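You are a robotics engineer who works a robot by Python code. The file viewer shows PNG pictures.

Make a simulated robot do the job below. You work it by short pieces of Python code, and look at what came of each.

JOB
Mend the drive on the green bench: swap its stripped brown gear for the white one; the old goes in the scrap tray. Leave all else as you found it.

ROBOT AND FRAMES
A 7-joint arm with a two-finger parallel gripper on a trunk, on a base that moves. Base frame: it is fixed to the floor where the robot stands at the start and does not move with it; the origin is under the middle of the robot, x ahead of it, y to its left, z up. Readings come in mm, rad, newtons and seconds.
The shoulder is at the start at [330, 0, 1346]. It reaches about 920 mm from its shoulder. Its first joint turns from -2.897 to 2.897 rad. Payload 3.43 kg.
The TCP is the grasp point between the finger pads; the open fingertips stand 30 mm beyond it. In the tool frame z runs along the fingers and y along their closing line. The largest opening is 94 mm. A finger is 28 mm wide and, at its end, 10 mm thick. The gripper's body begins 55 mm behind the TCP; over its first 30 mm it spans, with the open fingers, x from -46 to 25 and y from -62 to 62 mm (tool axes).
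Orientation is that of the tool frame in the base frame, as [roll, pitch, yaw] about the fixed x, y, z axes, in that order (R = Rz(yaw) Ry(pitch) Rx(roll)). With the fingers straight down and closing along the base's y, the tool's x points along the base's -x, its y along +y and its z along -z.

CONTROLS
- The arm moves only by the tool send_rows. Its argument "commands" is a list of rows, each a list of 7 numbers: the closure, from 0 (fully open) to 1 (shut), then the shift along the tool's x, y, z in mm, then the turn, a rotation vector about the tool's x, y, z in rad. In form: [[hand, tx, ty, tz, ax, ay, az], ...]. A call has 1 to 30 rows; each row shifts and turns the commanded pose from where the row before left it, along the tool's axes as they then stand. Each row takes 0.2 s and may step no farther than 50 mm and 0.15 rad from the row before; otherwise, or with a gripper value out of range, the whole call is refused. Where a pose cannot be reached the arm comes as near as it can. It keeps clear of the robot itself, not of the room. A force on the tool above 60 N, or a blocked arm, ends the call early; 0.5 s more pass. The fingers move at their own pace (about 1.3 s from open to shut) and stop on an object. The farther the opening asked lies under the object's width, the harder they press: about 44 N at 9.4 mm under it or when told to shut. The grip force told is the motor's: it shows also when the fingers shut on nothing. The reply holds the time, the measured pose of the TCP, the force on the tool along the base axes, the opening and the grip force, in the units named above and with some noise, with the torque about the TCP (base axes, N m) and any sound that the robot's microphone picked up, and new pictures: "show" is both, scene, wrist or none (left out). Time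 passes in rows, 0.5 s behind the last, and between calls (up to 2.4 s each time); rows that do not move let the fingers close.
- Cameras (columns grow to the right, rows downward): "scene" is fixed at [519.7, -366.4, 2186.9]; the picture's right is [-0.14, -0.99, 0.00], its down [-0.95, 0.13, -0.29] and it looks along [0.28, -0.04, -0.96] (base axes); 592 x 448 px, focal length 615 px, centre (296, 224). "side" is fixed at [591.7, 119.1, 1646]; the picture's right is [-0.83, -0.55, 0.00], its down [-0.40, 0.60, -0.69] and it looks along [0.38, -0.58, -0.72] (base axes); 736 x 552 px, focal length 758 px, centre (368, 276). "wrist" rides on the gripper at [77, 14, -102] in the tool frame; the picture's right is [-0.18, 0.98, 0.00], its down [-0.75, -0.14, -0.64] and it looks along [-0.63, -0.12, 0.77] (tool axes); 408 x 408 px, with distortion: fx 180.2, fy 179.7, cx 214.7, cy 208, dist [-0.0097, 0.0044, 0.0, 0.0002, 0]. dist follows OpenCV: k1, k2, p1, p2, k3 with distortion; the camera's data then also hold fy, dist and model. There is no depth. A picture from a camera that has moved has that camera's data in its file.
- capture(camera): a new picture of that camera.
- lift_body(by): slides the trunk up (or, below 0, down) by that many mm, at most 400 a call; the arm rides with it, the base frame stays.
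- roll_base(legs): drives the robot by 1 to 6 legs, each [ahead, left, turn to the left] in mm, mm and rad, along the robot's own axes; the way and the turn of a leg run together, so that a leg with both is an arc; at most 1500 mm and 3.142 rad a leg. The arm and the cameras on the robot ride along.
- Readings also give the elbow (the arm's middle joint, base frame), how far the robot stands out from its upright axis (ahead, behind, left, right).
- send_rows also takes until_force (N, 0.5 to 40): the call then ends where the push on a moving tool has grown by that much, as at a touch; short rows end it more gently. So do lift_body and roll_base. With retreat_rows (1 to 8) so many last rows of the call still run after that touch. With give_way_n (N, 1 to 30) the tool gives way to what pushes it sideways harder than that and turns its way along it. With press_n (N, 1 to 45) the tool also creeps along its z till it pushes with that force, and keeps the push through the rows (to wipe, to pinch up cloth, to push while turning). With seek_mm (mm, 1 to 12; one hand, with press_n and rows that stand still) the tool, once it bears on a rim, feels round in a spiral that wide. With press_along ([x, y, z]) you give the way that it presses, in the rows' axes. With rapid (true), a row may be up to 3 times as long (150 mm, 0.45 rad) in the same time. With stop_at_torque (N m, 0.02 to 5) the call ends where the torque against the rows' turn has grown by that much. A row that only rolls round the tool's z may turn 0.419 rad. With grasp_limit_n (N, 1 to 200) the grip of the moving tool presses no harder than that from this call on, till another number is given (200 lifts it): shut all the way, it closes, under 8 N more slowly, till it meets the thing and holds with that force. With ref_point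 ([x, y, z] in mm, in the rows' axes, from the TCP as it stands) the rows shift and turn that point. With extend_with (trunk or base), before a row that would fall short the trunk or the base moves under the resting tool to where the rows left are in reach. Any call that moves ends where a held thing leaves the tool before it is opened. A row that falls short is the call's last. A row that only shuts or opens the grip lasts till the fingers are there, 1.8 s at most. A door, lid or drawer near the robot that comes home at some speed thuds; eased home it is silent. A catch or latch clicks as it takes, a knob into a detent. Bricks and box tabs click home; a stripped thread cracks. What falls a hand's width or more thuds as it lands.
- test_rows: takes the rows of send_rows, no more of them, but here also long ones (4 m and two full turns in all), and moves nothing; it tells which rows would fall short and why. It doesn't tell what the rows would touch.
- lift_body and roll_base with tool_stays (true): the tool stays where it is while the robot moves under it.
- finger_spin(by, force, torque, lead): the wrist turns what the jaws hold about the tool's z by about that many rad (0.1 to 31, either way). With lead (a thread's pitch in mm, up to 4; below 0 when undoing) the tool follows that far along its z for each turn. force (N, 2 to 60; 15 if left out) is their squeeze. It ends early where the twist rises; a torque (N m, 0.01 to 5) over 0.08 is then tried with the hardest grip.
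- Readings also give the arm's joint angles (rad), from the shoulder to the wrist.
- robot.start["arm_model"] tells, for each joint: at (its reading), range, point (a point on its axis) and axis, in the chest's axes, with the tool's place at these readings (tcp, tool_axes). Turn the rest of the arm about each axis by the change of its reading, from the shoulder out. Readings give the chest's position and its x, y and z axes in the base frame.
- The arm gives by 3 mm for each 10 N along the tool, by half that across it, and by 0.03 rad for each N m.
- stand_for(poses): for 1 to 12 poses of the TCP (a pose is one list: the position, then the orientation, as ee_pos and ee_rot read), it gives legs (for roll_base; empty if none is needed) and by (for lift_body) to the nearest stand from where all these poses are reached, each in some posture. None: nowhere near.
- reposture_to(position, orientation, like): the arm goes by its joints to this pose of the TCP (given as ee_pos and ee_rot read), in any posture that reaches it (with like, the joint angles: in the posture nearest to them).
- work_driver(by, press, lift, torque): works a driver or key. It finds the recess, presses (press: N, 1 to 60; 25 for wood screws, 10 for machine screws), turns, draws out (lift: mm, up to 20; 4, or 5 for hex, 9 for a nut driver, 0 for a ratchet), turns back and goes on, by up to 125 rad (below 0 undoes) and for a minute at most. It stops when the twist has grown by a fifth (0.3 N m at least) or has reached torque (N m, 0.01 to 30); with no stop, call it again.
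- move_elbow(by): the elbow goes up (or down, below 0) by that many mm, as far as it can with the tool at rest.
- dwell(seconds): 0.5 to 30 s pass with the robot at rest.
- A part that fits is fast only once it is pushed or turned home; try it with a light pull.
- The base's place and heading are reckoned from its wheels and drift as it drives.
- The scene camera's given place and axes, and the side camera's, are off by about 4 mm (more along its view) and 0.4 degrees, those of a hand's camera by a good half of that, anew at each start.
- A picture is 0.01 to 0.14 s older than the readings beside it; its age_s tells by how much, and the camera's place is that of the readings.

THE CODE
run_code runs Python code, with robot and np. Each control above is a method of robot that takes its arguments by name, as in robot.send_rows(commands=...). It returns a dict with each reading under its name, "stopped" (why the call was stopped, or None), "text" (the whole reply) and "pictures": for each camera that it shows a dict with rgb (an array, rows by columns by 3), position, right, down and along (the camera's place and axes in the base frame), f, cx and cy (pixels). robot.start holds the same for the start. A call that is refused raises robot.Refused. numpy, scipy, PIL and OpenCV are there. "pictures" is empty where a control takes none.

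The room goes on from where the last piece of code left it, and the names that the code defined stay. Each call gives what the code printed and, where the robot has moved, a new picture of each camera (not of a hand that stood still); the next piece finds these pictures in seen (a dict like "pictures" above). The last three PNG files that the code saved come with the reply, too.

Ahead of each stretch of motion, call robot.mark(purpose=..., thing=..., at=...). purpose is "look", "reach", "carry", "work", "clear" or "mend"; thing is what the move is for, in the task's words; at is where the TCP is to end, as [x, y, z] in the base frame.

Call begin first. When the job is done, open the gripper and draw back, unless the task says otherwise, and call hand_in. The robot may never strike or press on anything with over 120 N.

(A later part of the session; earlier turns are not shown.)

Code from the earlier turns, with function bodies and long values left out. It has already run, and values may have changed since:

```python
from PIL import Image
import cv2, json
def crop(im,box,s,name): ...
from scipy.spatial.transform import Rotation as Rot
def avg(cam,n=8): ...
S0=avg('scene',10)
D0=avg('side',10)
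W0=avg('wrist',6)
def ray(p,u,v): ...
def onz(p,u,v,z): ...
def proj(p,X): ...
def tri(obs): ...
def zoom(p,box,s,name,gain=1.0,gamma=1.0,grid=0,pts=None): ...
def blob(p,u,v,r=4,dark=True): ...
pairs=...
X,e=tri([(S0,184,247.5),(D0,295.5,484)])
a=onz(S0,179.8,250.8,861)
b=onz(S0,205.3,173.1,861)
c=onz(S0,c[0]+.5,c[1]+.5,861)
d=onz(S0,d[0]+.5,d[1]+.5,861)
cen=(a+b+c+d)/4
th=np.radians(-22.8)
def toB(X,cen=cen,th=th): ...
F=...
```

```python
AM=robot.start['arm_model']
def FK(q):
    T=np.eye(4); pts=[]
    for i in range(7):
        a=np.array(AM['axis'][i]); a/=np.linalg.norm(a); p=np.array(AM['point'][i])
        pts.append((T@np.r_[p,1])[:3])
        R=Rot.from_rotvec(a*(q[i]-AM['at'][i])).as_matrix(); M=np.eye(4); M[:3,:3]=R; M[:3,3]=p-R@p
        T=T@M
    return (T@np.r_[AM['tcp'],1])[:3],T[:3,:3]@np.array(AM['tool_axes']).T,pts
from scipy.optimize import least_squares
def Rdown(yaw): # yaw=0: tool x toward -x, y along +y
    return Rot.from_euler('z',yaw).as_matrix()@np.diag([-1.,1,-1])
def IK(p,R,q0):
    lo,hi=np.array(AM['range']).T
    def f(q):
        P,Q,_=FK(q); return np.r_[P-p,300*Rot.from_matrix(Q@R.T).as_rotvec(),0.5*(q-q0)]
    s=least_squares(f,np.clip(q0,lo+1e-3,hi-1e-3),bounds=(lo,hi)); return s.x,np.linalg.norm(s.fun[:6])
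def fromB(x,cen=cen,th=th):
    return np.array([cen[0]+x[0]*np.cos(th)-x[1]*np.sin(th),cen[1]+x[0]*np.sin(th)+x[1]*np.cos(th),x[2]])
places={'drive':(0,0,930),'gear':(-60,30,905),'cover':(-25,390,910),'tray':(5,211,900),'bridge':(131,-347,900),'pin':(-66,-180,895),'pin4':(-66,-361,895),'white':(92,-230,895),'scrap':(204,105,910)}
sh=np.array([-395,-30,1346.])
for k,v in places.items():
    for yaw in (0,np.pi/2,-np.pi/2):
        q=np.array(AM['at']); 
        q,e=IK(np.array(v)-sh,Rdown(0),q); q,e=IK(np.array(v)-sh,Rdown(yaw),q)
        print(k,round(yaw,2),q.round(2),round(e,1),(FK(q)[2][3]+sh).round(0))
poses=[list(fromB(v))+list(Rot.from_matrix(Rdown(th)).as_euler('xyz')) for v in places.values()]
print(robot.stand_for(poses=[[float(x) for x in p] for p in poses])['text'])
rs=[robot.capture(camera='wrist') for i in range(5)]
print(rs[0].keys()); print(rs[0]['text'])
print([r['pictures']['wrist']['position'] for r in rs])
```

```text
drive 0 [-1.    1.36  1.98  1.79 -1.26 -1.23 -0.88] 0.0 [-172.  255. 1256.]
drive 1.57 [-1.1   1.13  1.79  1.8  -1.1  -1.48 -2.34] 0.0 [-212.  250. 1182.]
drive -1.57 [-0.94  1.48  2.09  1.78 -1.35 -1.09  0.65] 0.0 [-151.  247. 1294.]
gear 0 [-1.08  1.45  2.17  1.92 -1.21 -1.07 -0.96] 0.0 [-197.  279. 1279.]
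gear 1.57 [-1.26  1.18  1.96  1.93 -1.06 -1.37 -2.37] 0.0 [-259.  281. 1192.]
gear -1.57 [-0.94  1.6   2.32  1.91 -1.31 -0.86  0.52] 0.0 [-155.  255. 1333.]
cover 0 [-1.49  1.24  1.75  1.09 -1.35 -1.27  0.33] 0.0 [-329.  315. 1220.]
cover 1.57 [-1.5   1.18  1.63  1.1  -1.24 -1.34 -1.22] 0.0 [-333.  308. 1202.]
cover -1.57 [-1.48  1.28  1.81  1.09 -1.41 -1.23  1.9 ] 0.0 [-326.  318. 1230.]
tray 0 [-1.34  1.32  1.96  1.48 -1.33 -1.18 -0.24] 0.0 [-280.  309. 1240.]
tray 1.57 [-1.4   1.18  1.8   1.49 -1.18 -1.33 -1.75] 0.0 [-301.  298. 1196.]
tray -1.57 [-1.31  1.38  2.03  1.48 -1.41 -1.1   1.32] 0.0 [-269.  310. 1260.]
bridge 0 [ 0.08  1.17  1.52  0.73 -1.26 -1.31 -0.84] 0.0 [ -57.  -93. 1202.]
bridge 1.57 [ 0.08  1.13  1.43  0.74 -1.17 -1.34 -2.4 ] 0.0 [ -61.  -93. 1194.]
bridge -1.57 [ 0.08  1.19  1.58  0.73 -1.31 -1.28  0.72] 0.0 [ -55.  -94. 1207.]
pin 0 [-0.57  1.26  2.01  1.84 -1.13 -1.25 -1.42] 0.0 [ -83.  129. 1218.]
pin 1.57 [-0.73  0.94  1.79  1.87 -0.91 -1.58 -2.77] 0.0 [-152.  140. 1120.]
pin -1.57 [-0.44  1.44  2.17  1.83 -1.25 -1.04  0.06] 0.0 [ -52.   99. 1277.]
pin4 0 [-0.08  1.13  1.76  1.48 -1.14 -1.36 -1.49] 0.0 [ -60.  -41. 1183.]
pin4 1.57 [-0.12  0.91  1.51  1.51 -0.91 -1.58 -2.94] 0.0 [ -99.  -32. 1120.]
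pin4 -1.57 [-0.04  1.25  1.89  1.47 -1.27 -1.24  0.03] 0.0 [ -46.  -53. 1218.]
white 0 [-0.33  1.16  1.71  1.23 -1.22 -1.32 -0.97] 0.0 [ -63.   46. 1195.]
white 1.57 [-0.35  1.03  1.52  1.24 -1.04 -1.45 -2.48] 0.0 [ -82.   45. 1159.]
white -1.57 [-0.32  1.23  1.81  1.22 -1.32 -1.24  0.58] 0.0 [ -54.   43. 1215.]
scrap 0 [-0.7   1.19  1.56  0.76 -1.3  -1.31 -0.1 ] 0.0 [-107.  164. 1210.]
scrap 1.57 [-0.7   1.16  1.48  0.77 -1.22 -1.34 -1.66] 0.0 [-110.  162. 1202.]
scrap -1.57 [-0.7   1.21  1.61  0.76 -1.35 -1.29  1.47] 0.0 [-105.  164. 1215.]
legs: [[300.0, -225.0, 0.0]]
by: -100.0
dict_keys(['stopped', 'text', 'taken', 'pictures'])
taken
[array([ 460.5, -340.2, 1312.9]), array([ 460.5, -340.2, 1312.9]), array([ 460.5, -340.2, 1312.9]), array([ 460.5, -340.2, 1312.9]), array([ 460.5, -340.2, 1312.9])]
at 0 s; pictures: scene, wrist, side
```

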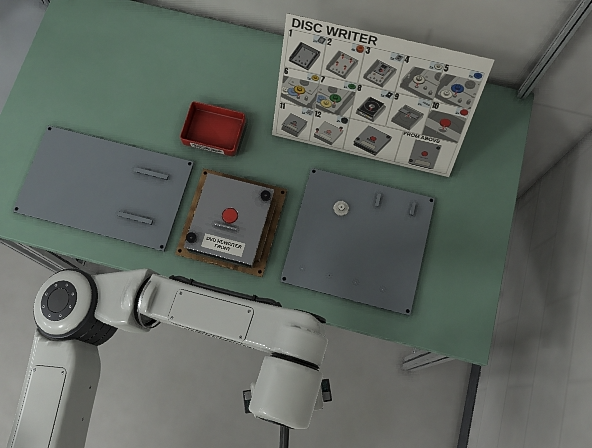

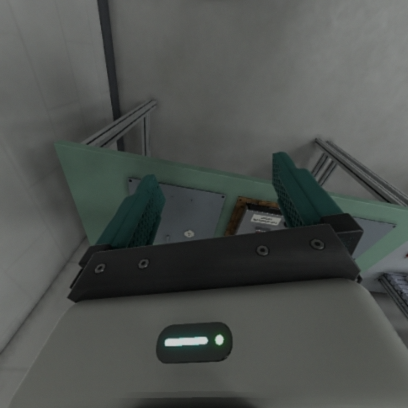

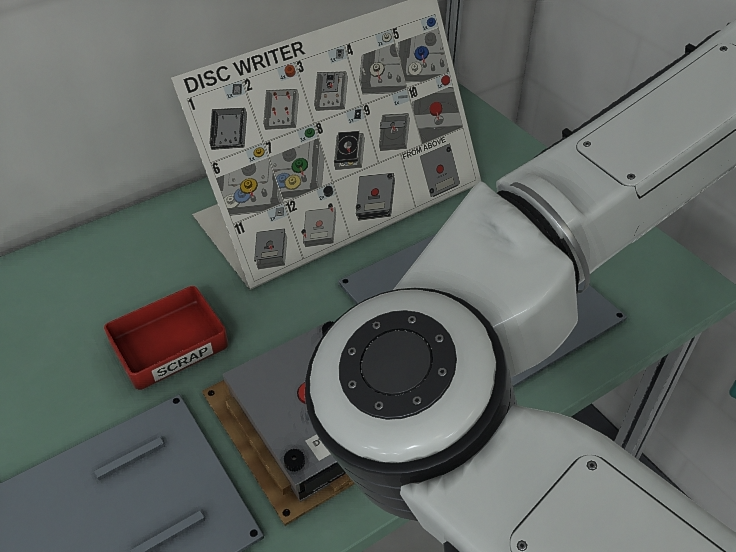

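```python
tgt=fromB((-725,-30,0))[:2]-np.array([2.4,1.0]); t=th-0.001
M=np.array([[np.sin(t),-(1-np.cos(t))],[1-np.cos(t),np.sin(t)]])/t
al=np.linalg.solve(M,tgt); print(tgt,al)
robot.mark(purpose='reach',thing="the drive's thumb screw",at=[float(x) for x in fromB((-72,64,990))])
r=robot.roll_base(legs=[[float(al[0]),float(al[1]),float(t)]])
print(r['text'])
for k,v in r['pictures'].items(): print(k,{a:b for a,b in v.items() if a!='rgb'})
```

```text
[257.60639777 -26.71079019] [259.50874912  25.02851617]
clock: 2.9
ee_pos: [617.6, -562.8, 1211.6]
ee_rot: [3.141, 0.0, 2.741]
wrist_force: [0.5, 0.0, 0.0]
wrist_torque: [0.01, 0.0, 0.01]
width: 93.9
grip_force: 0.0
joint angles: [0.119, 1.473, 1.288, 1.901, -1.569, -1.869, -2.005]
elbow: [868.9, -370.7, 1316.9]
trunk travel left (down, up): [-541.0, 69.0]
robot x, y, heading: [259.8, -28.9, -0.402]
stands out: [765.0, 450.0, 307.0, 430.0]
chest position: [564.8, -157.1, 1346.3]
chest axes: [[0.9208, -0.3901, 0.0], [0.3901, 0.9208, 0.0001], [0.0, 0.0, 1.0]]
scene {'position': array([ 519.7, -366.4, 2186.9]), 'right': array([-0.1376, -0.9905,  0.    ]), 'down': array([-0.9487,  0.1318, -0.2873]), 'along': array([ 0.2846, -0.0395, -0.9578]), 'f': 615.4, 'cx': 296.0, 'cy': 224.0, 'age_s': 0.05}
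at 3 s; pictures: scene, wrist, side
```

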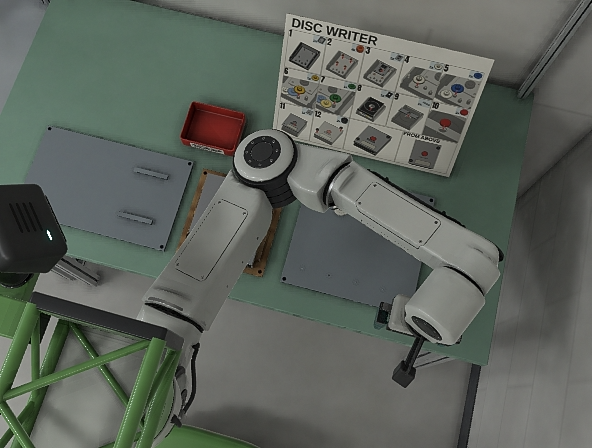

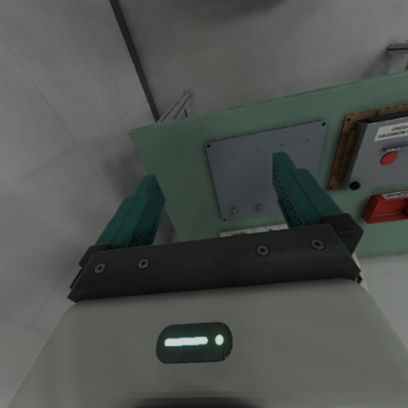

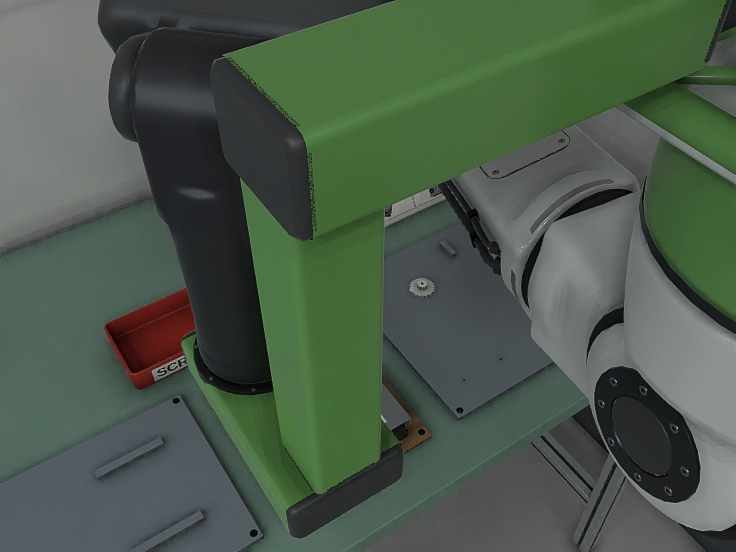

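```python
last=r
S1=avg('scene',6); D1=avg('side',10); W1=avg('wrist',10)
zoom(D1,(400,232,470,305),13,'a.png',1.5,grid=10)
zoom(D1,(375,330,535,455),8,'b.png',1.8,grid=10)
zoom(W1,(195,95,408,240),6,'c.png',1.8,grid=10)
print({a:b for a,b in W1.items() if a!='rgb'})
```

```text
{'position': array([ 553.3, -520.1, 1314. ]), 'right': array([5.526e-01, 8.334e-01, 3.000e-04]), 'down': array([ 0.6388, -0.4238,  0.6421]), 'along': array([ 0.5352, -0.3547, -0.7666]), 'f': 180.2, 'cx': 214.7, 'cy': 208.0, 'fy': 179.7, 'dist': array([-0.0097,  0.0044,  0.    ,  0.0002,  0.    ]), 'model': 'radial', 'age_s': 0.023}
at 3 s; pictures: a.png, b.png, c.png
```

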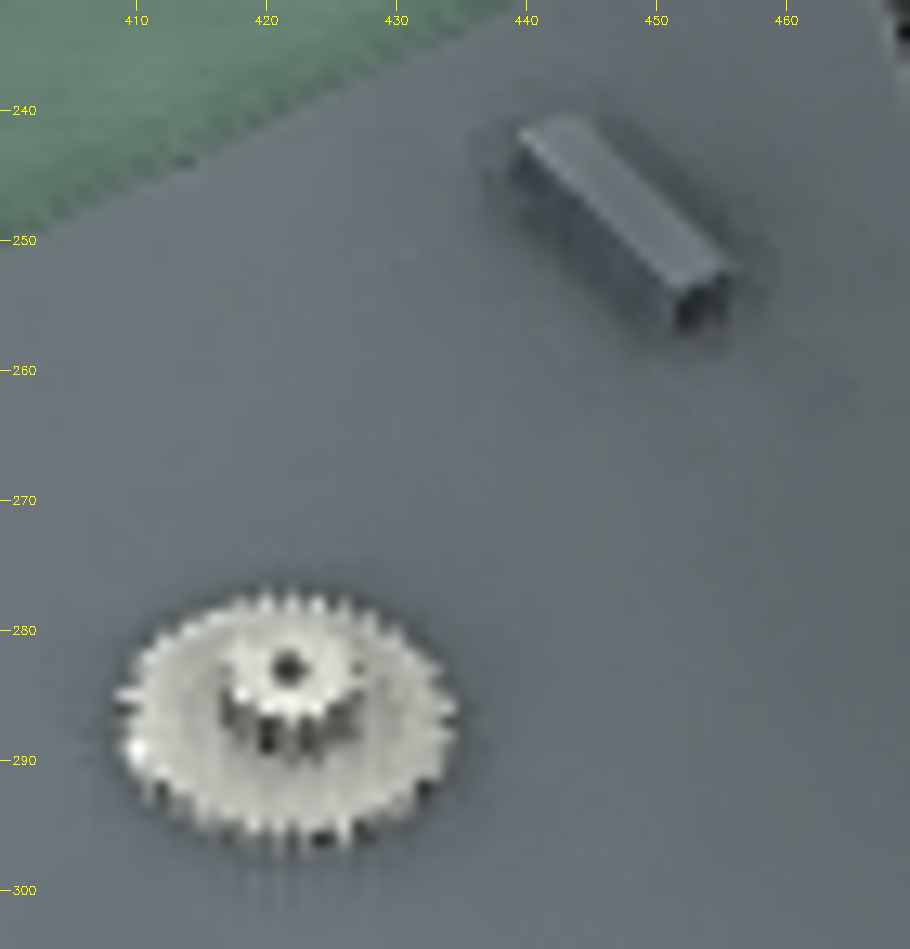

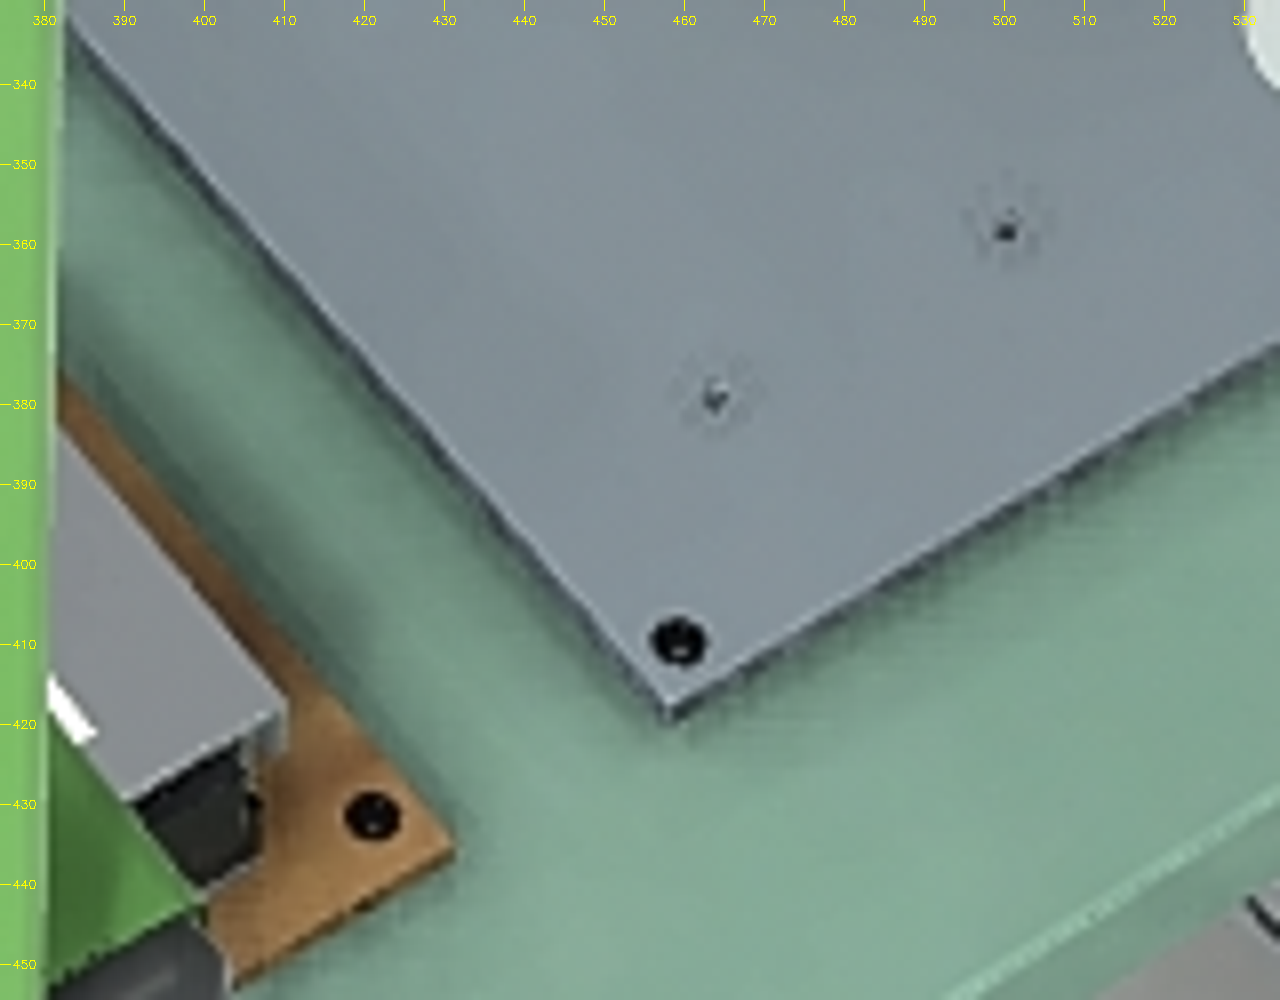

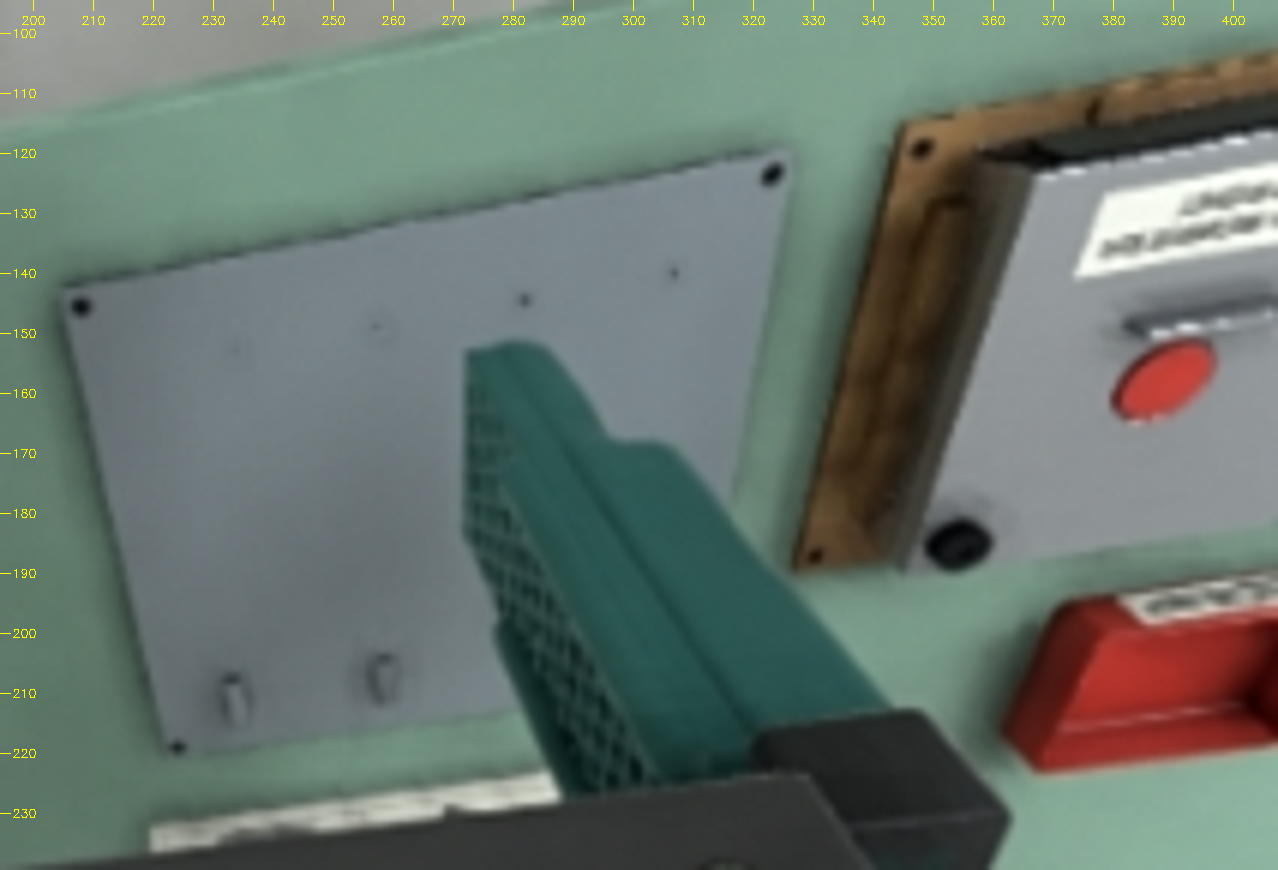

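```python
from scipy.spatial.transform import Slerp
def pose_of(r): return np.array(r['ee_pos'],float),Rot.from_euler('xyz',r['ee_rot']).as_matrix()
ST={'p':pose_of(last)[0],'R':pose_of(last)[1],'c':0.0}
def clo(w): return float(np.clip(1-w/94.,0,1))
def RB(yaw=0.): return Rdown(th+yaw)
def rows_from(seq,p,R):
    rows=[]
    for P,Q,c in seq:
        d=R.T@(P-p); a=Rot.from_matrix(R.T@Q).as_rotvec()
        rows.append([float(c)]+[float(x) for x in d]+[float(x) for x in a]); p,R=P,Q
    return rows
def plan(wps,R1=None,w=None,vmax=42.,acc=14.,blend=25.,rspan=(0,1),wspan=(0,1),vend=None,endlen=0):
    """wps: base-frame points; corners rounded; returns list of (p,R,c)"""
    pts=[ST['p']]+[np.array(x,float) for x in wps]
    R0=ST['R']; R1=R0 if R1 is None else R1; c0=ST['c']; c1=c0 if w is None else clo(w)
    path=[pts[0]]
    for i in range(1,len(pts)-1):
        a,b,c=pts[i-1],pts[i],pts[i+1]; la,lc=np.linalg.norm(a-b),np.linalg.norm(c-b)
        ra=min(blend,la*0.5); rc=min(blend,lc*0.5)
        A=b+(a-b)/max(la,1e-9)*ra; C=b+(c-b)/max(lc,1e-9)*rc
        for s in np.linspace(0,1,15): path.append((1-s)**2*A+2*s*(1-s)*b+s*s*C)
    path.append(pts[-1]); path=np.array(path)
    S=np.r_[0,np.cumsum(np.linalg.norm(np.diff(path,axis=0),axis=1))]; L=max(S[-1],1e-6)
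    rv=Rot.from_matrix(R0.T@R1).as_rotvec(); ang=np.linalg.norm(rv)
    ss=np.linspace(0,L,600); ds=ss[1]-ss[0]
    v=np.full(600,vmax)
    if ang>1e-6:
        m=(ss>=rspan[0]*L-20)&(ss<=rspan[1]*L+20); v[m]=np.minimum(v[m],0.135*(rspan[1]-rspan[0])*L/ang)
    if vend: v[ss>L-endlen]=np.minimum(v[ss>L-endlen],vend)
    v[0]=min(v[0],acc*0.25); v[-1]=min(v[-1],acc*0.2)
    for i in range(1,600): v[i]=min(v[i],np.sqrt(v[i-1]**2+2*acc*ds))
    for i in range(598,-1,-1): v[i]=min(v[i],np.sqrt(v[i+1]**2+2*acc*0.7*ds))
    T=np.r_[0,np.cumsum(ds/(0.5*(v[1:]+v[:-1])))]; n=max(1,int(np.ceil(T[-1])))
    seq=[]
    for k in range(1,n+1):
        s=np.interp(k/n*T[-1],T,ss); f=s/L
        P=np.array([np.interp(s,S,path[:,j]) for j in range(3)])
        fr=np.clip((f-rspan[0])/(rspan[1]-rspan[0]),0,1); fw=np.clip((f-wspan[0])/(wspan[1]-wspan[0]),0,1)
        seq.append((P,R0@Rot.from_rotvec(rv*fr).as_matrix(),c0+(c1-c0)*fw))
    return seq
LOG=[]
def brief(r):
    p,R=pose_of(r); e=Rot.from_matrix(R@RB(0).T).as_rotvec()
    print('t',r['clock'],'B',toB(p,cen,th).round(2),'rot',e.round(4),'cmd-meas',(toB(ST['p'],cen,th)-toB(p,cen,th)).round(2),'w',r['width'],'g',r['grip_force'],'F',r['wrist_force'],'T',r['wrist_torque'],'stopped',r['stopped'])
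    known=('clock','ee_pos','ee_rot','wrist_force','wrist_torque','width','grip_force','joint angles','elbow','trunk travel','robot x','stands out','chest')
    for l in r['text'].split('\n'):
        if not l.startswith(known): print('   ',l)
def send(seq,**kw):
    global last
    for i in range(0,len(seq),30):
        part=seq[i:i+30]
        r=robot.send_rows(commands=rows_from(part,ST['p'],ST['R']),**kw); last=r; LOG.append(r)
        if r['stopped']:
            ST['p'],ST['R']=pose_of(r); ST['c']=part[-1][2]; break
        ST['p'],ST['R'],ST['c']=part[-1]
    brief(r); return r
def B(u,v,z): return fromB((u,v,z),cen,th)
def mark(purpose,thing,at): robot.mark(purpose=purpose,thing=thing,at=[float(x) for x in at])
VIEWS={}
def look(name,n=8):
    p=avg('wrist',n); p['tcp'],p['R']=pose_of(last); p['w']=last['width']; VIEWS[name]=p; return p
W1['tcp'],W1['R']=pose_of(last); VIEWS['w1']=W1
goal=B(60,-65,1000)
seq=plan([goal],RB(0),w=44)
print(len(seq)); print(robot.test_rows(commands=rows_from(seq,ST['p'],ST['R']))['text'])
mark('reach',"far thumb nut of the drive's cover",B(60,-65,936))
r=send(seq); print(r['joint angles'],r['elbow'],r['chest position'])
p=look('nut1_hover'); zoom(p,(0,0,408,260),3.3,'a.png',1.6,grid=20)
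```

```text
15
every row is in reach
t 6.9 B [ 59.27 -64.57 999.3 ] rot [-0.0017 -0.0025 -0.0007] cmd-meas [ 0.73 -0.43  0.7 ] w 43.2 g 0.0 F [-0.3, 0.6, -0.2] T [0.01, 0.01, 0.0] stopped None
    joints allow a turn about the tool's z of: [3.84, -2.443]
[-0.826, 1.342, 1.731, 1.688, -1.319, -1.442, -0.897] [907.4, -39.5, 1256.5] [564.9, -156.8, 1346.0]
at 7 s; pictures: scene, wrist, side, a.png
```

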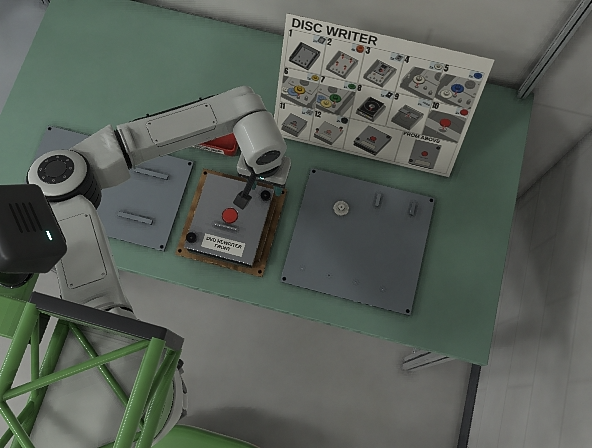

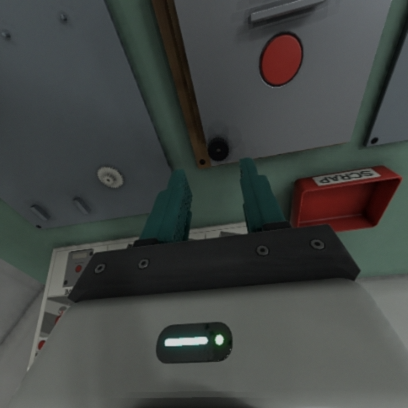

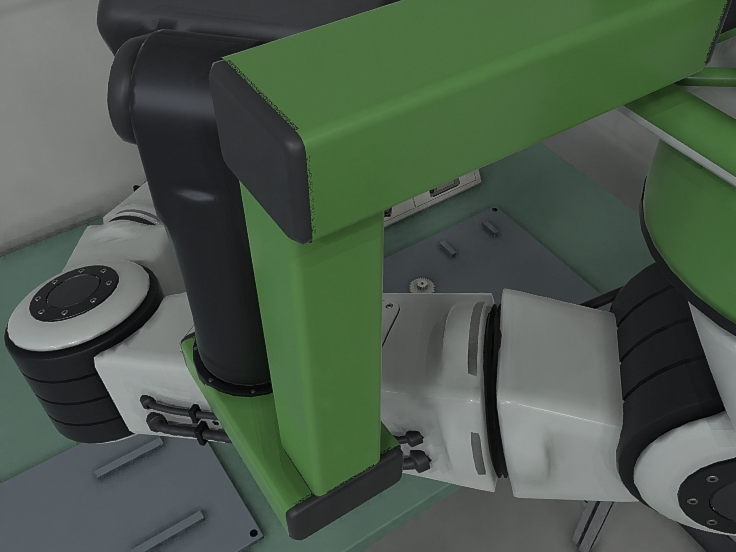

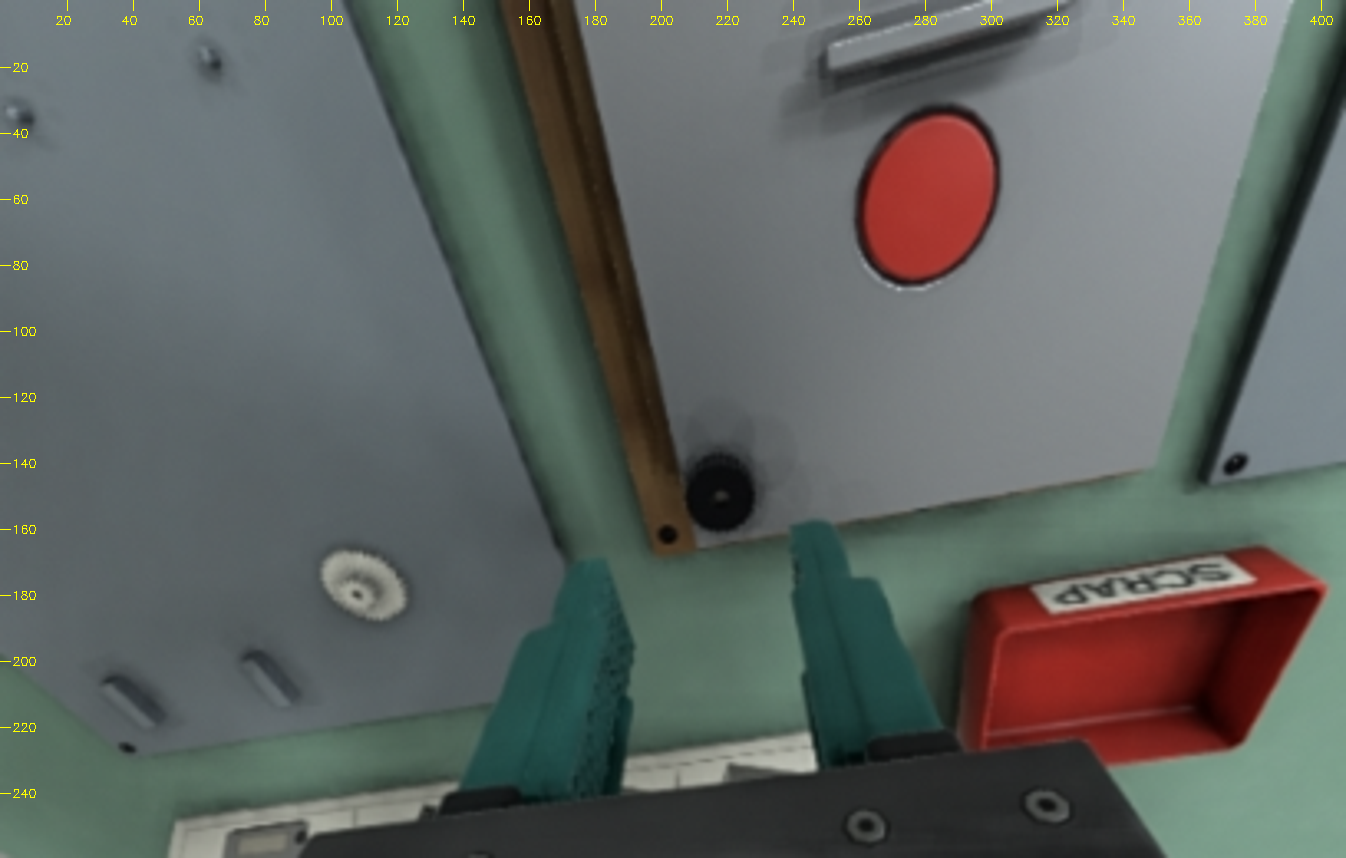

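```python
for k,p in VIEWS.items():
    Rc=np.array([p['right'],p['down'],p['along']]).T
    print(k,(p['R'].T@(p['position']-p['tcp'])).round(2),(p['R'].T@Rc).round(4).tolist())
p=VIEWS['nut1_hover']
zoom(p,(190,125,250,180),18,'a.png',2.2,0.7,grid=5)
zoom(p,(90,155,135,195),22,'b.png',1.4,grid=5)
zoom(p,(235,0,335,95),11,'c.png',1.5,grid=5)
```

```text
w1 [  75.86   14.31 -102.39] [[-0.1839, -0.7535, -0.6311], [0.9829, -0.1408, -0.1184], [0.0003, -0.6422, 0.7665]]
nut1_hover [  75.72   13.5  -101.14] [[-0.185, -0.7527, -0.6318], [0.9827, -0.1433, -0.1172], [-0.0023, -0.6427, 0.7663]]
at 7 s; pictures: a.png, b.png, c.png
```

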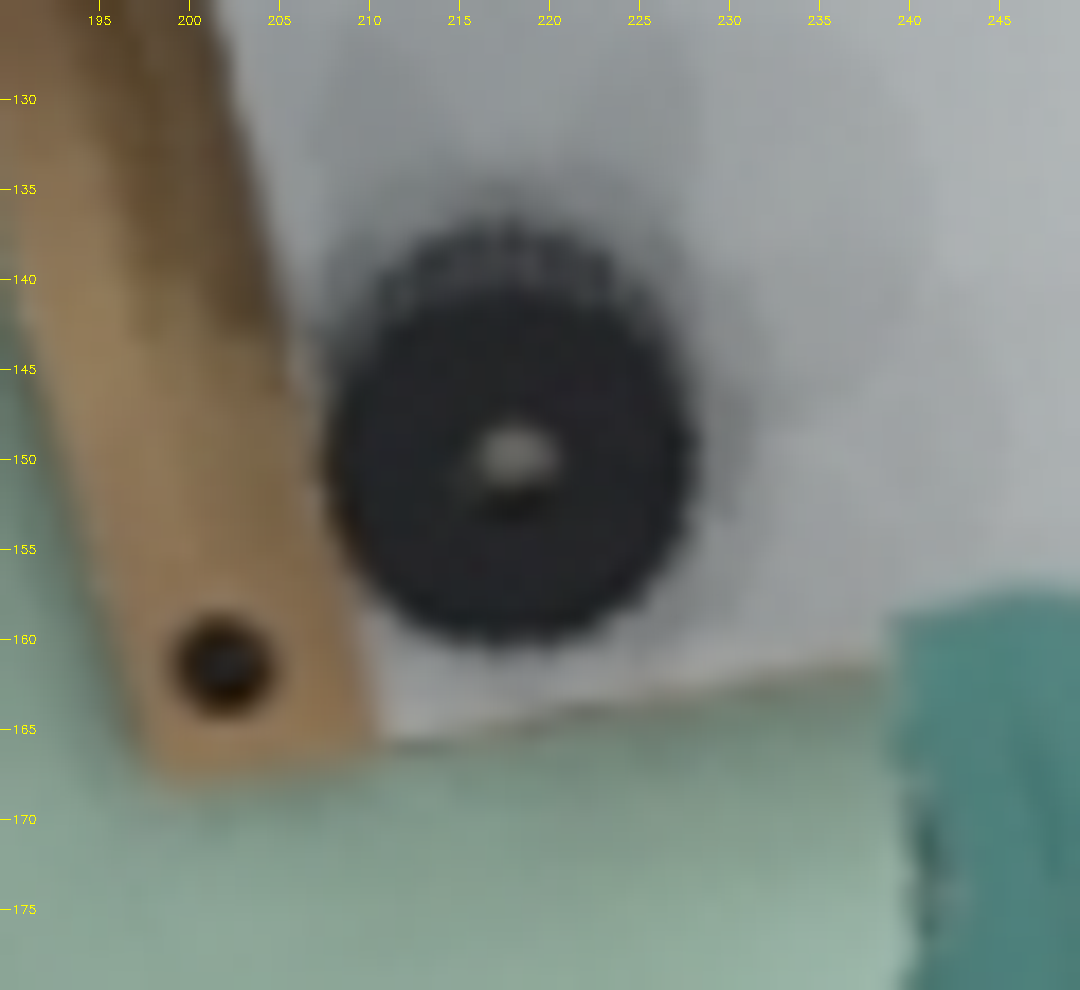

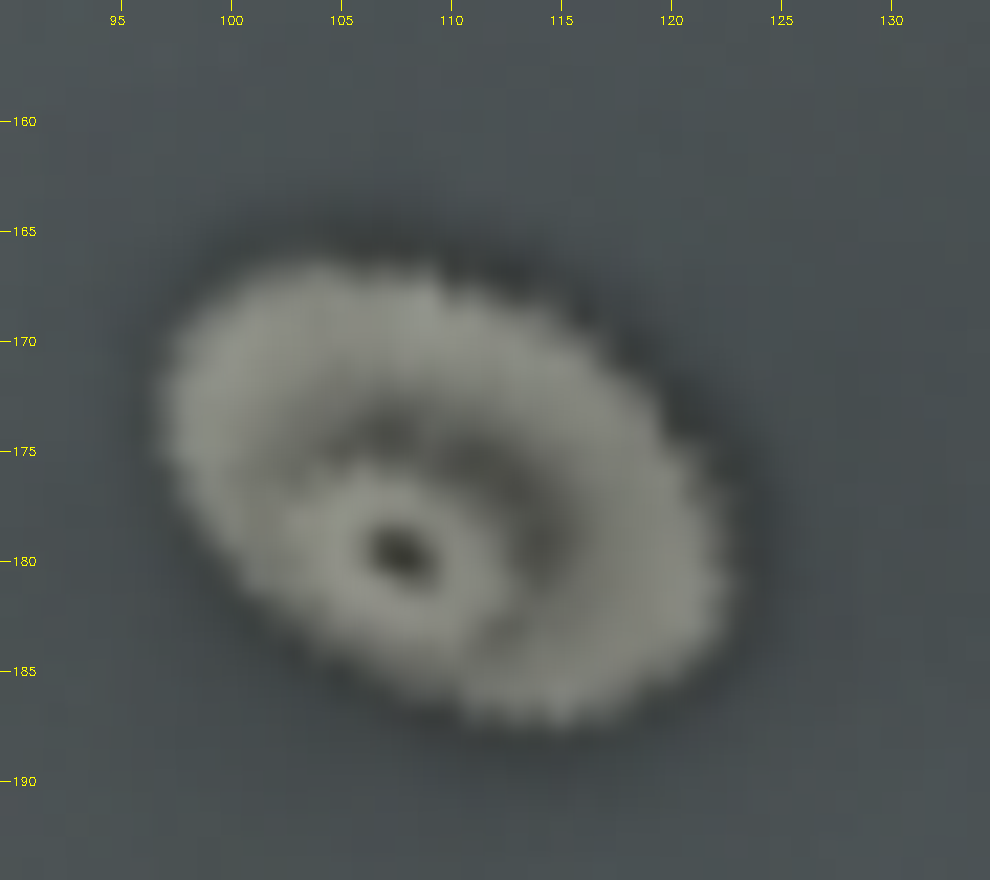

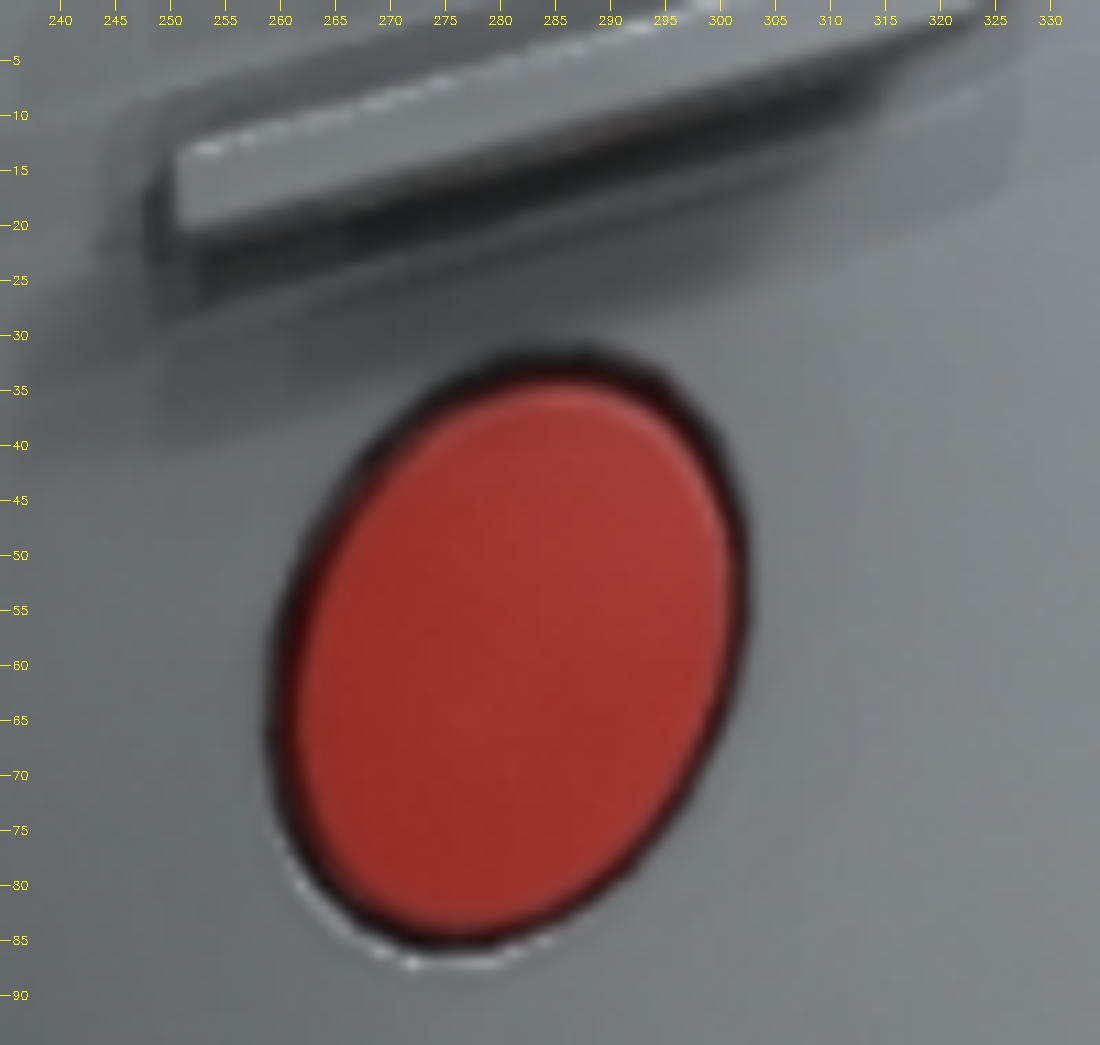

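```python
for i in range(3):
    q=robot.capture(camera='wrist'); print(q['taken'],q['pictures']['wrist']['position'],q['pictures']['wrist']['right'],q['pictures']['wrist']['age_s'])
print(seen['wrist']['position'] if 'wrist' in seen else None, VIEWS['nut1_hover']['position'])
Rm=np.array([[-0.1838,-0.7535,-0.6311],[0.983,-0.1408,-0.118],[0,-0.6421,0.7666]]); U_,_,V_=np.linalg.svd(Rm); Rm=U_@V_
for k,p in VIEWS.items():
    Rc=np.array([p['right'],p['down'],p['along']]).T
    Rt=Rc@Rm.T
    print(k,toB(p['position']-Rt@np.array([77,14,-102])).round(2),Rot.from_matrix(Rt@RB(0).T).as_rotvec().round(4),toB(p['tcp']).round(2))
def fkpose(r):
    P,R,_=FK(np.array(r['joint angles'])); A=np.array(r['chest axes']).T
    return np.array(r['chest position'])+A@P,A@R
print(r['chest axes'])
P,R=fkpose(r); print(toB(P),Rot.from_matrix(R@RB(0).T).as_rotvec())
```

```text
[ 904.8 -319.5 1100.2] [0.5519 0.8339 0.0023] 0.029
 [ 904.8 -319.5 1100.2] [0.5519 0.8339 0.0023] 0.029
 [ 904.8 -319.5 1100.2] [0.5519 0.8339 0.0023] 0.029
[ 904.8 -319.5 1100.2] [ 904.8 -319.5 1100.2]
w1 [-186.08 -386.29 1212.  ] [ 0.0002 -0.0002 -0.0028] [-187.22 -386.55 1211.6 ]
nut1_hover [ 60.64 -64.96 998.48] [-0.0001 -0.0043 -0.0019] [ 59.27 -64.57 999.3 ]
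[[0.921, -0.3895, -0.0002], [0.3895, 0.921, -0.0001], [0.0002, 0.0, 1.0]]
[ 59.44785277 -65.29878323 999.92603339] [ 0.00027203 -0.00376321 -0.00214751]
at 7 s; pictures: none, as the robot has not moved
```

```python
CAM0=np.array([77.,14,-102])
def toolcam(x=np.zeros(6),base=VIEWS['nut1_hover']):
    Rc=Rot.from_rotvec(x[3:]).as_matrix()@Rm
    return dict(position=CAM0+x[:3],right=Rc[:,0],down=Rc[:,1],along=Rc[:,2],f=180.2,fy=179.7,cx=214.7,cy=208.,dist=base['dist'])
tc=toolcam()
def fpts(w): return [[x,s*(w/2+t),z] for s in(-1,1) for x in (-14,14) for t,z in ((0,30),(10,30),(0,15),(0,0))]
p=VIEWS['nut1_hover']
zoom(p,(135,145,290,250),8.5,'a.png',2.0,grid=5,pts=proj(tc,fpts(43.2))-.5)
p=VIEWS['w1']
zoom(p,(95,160,185,255),11,'b.png',2.0,grid=5,pts=proj(tc,fpts(93.9))-.5)
zoom(p,(260,140,350,235),11,'c.png',2.0,grid=5,pts=proj(tc,fpts(93.9))-.5)
```

```text
at 7 s; pictures: a.png, b.png, c.png
```

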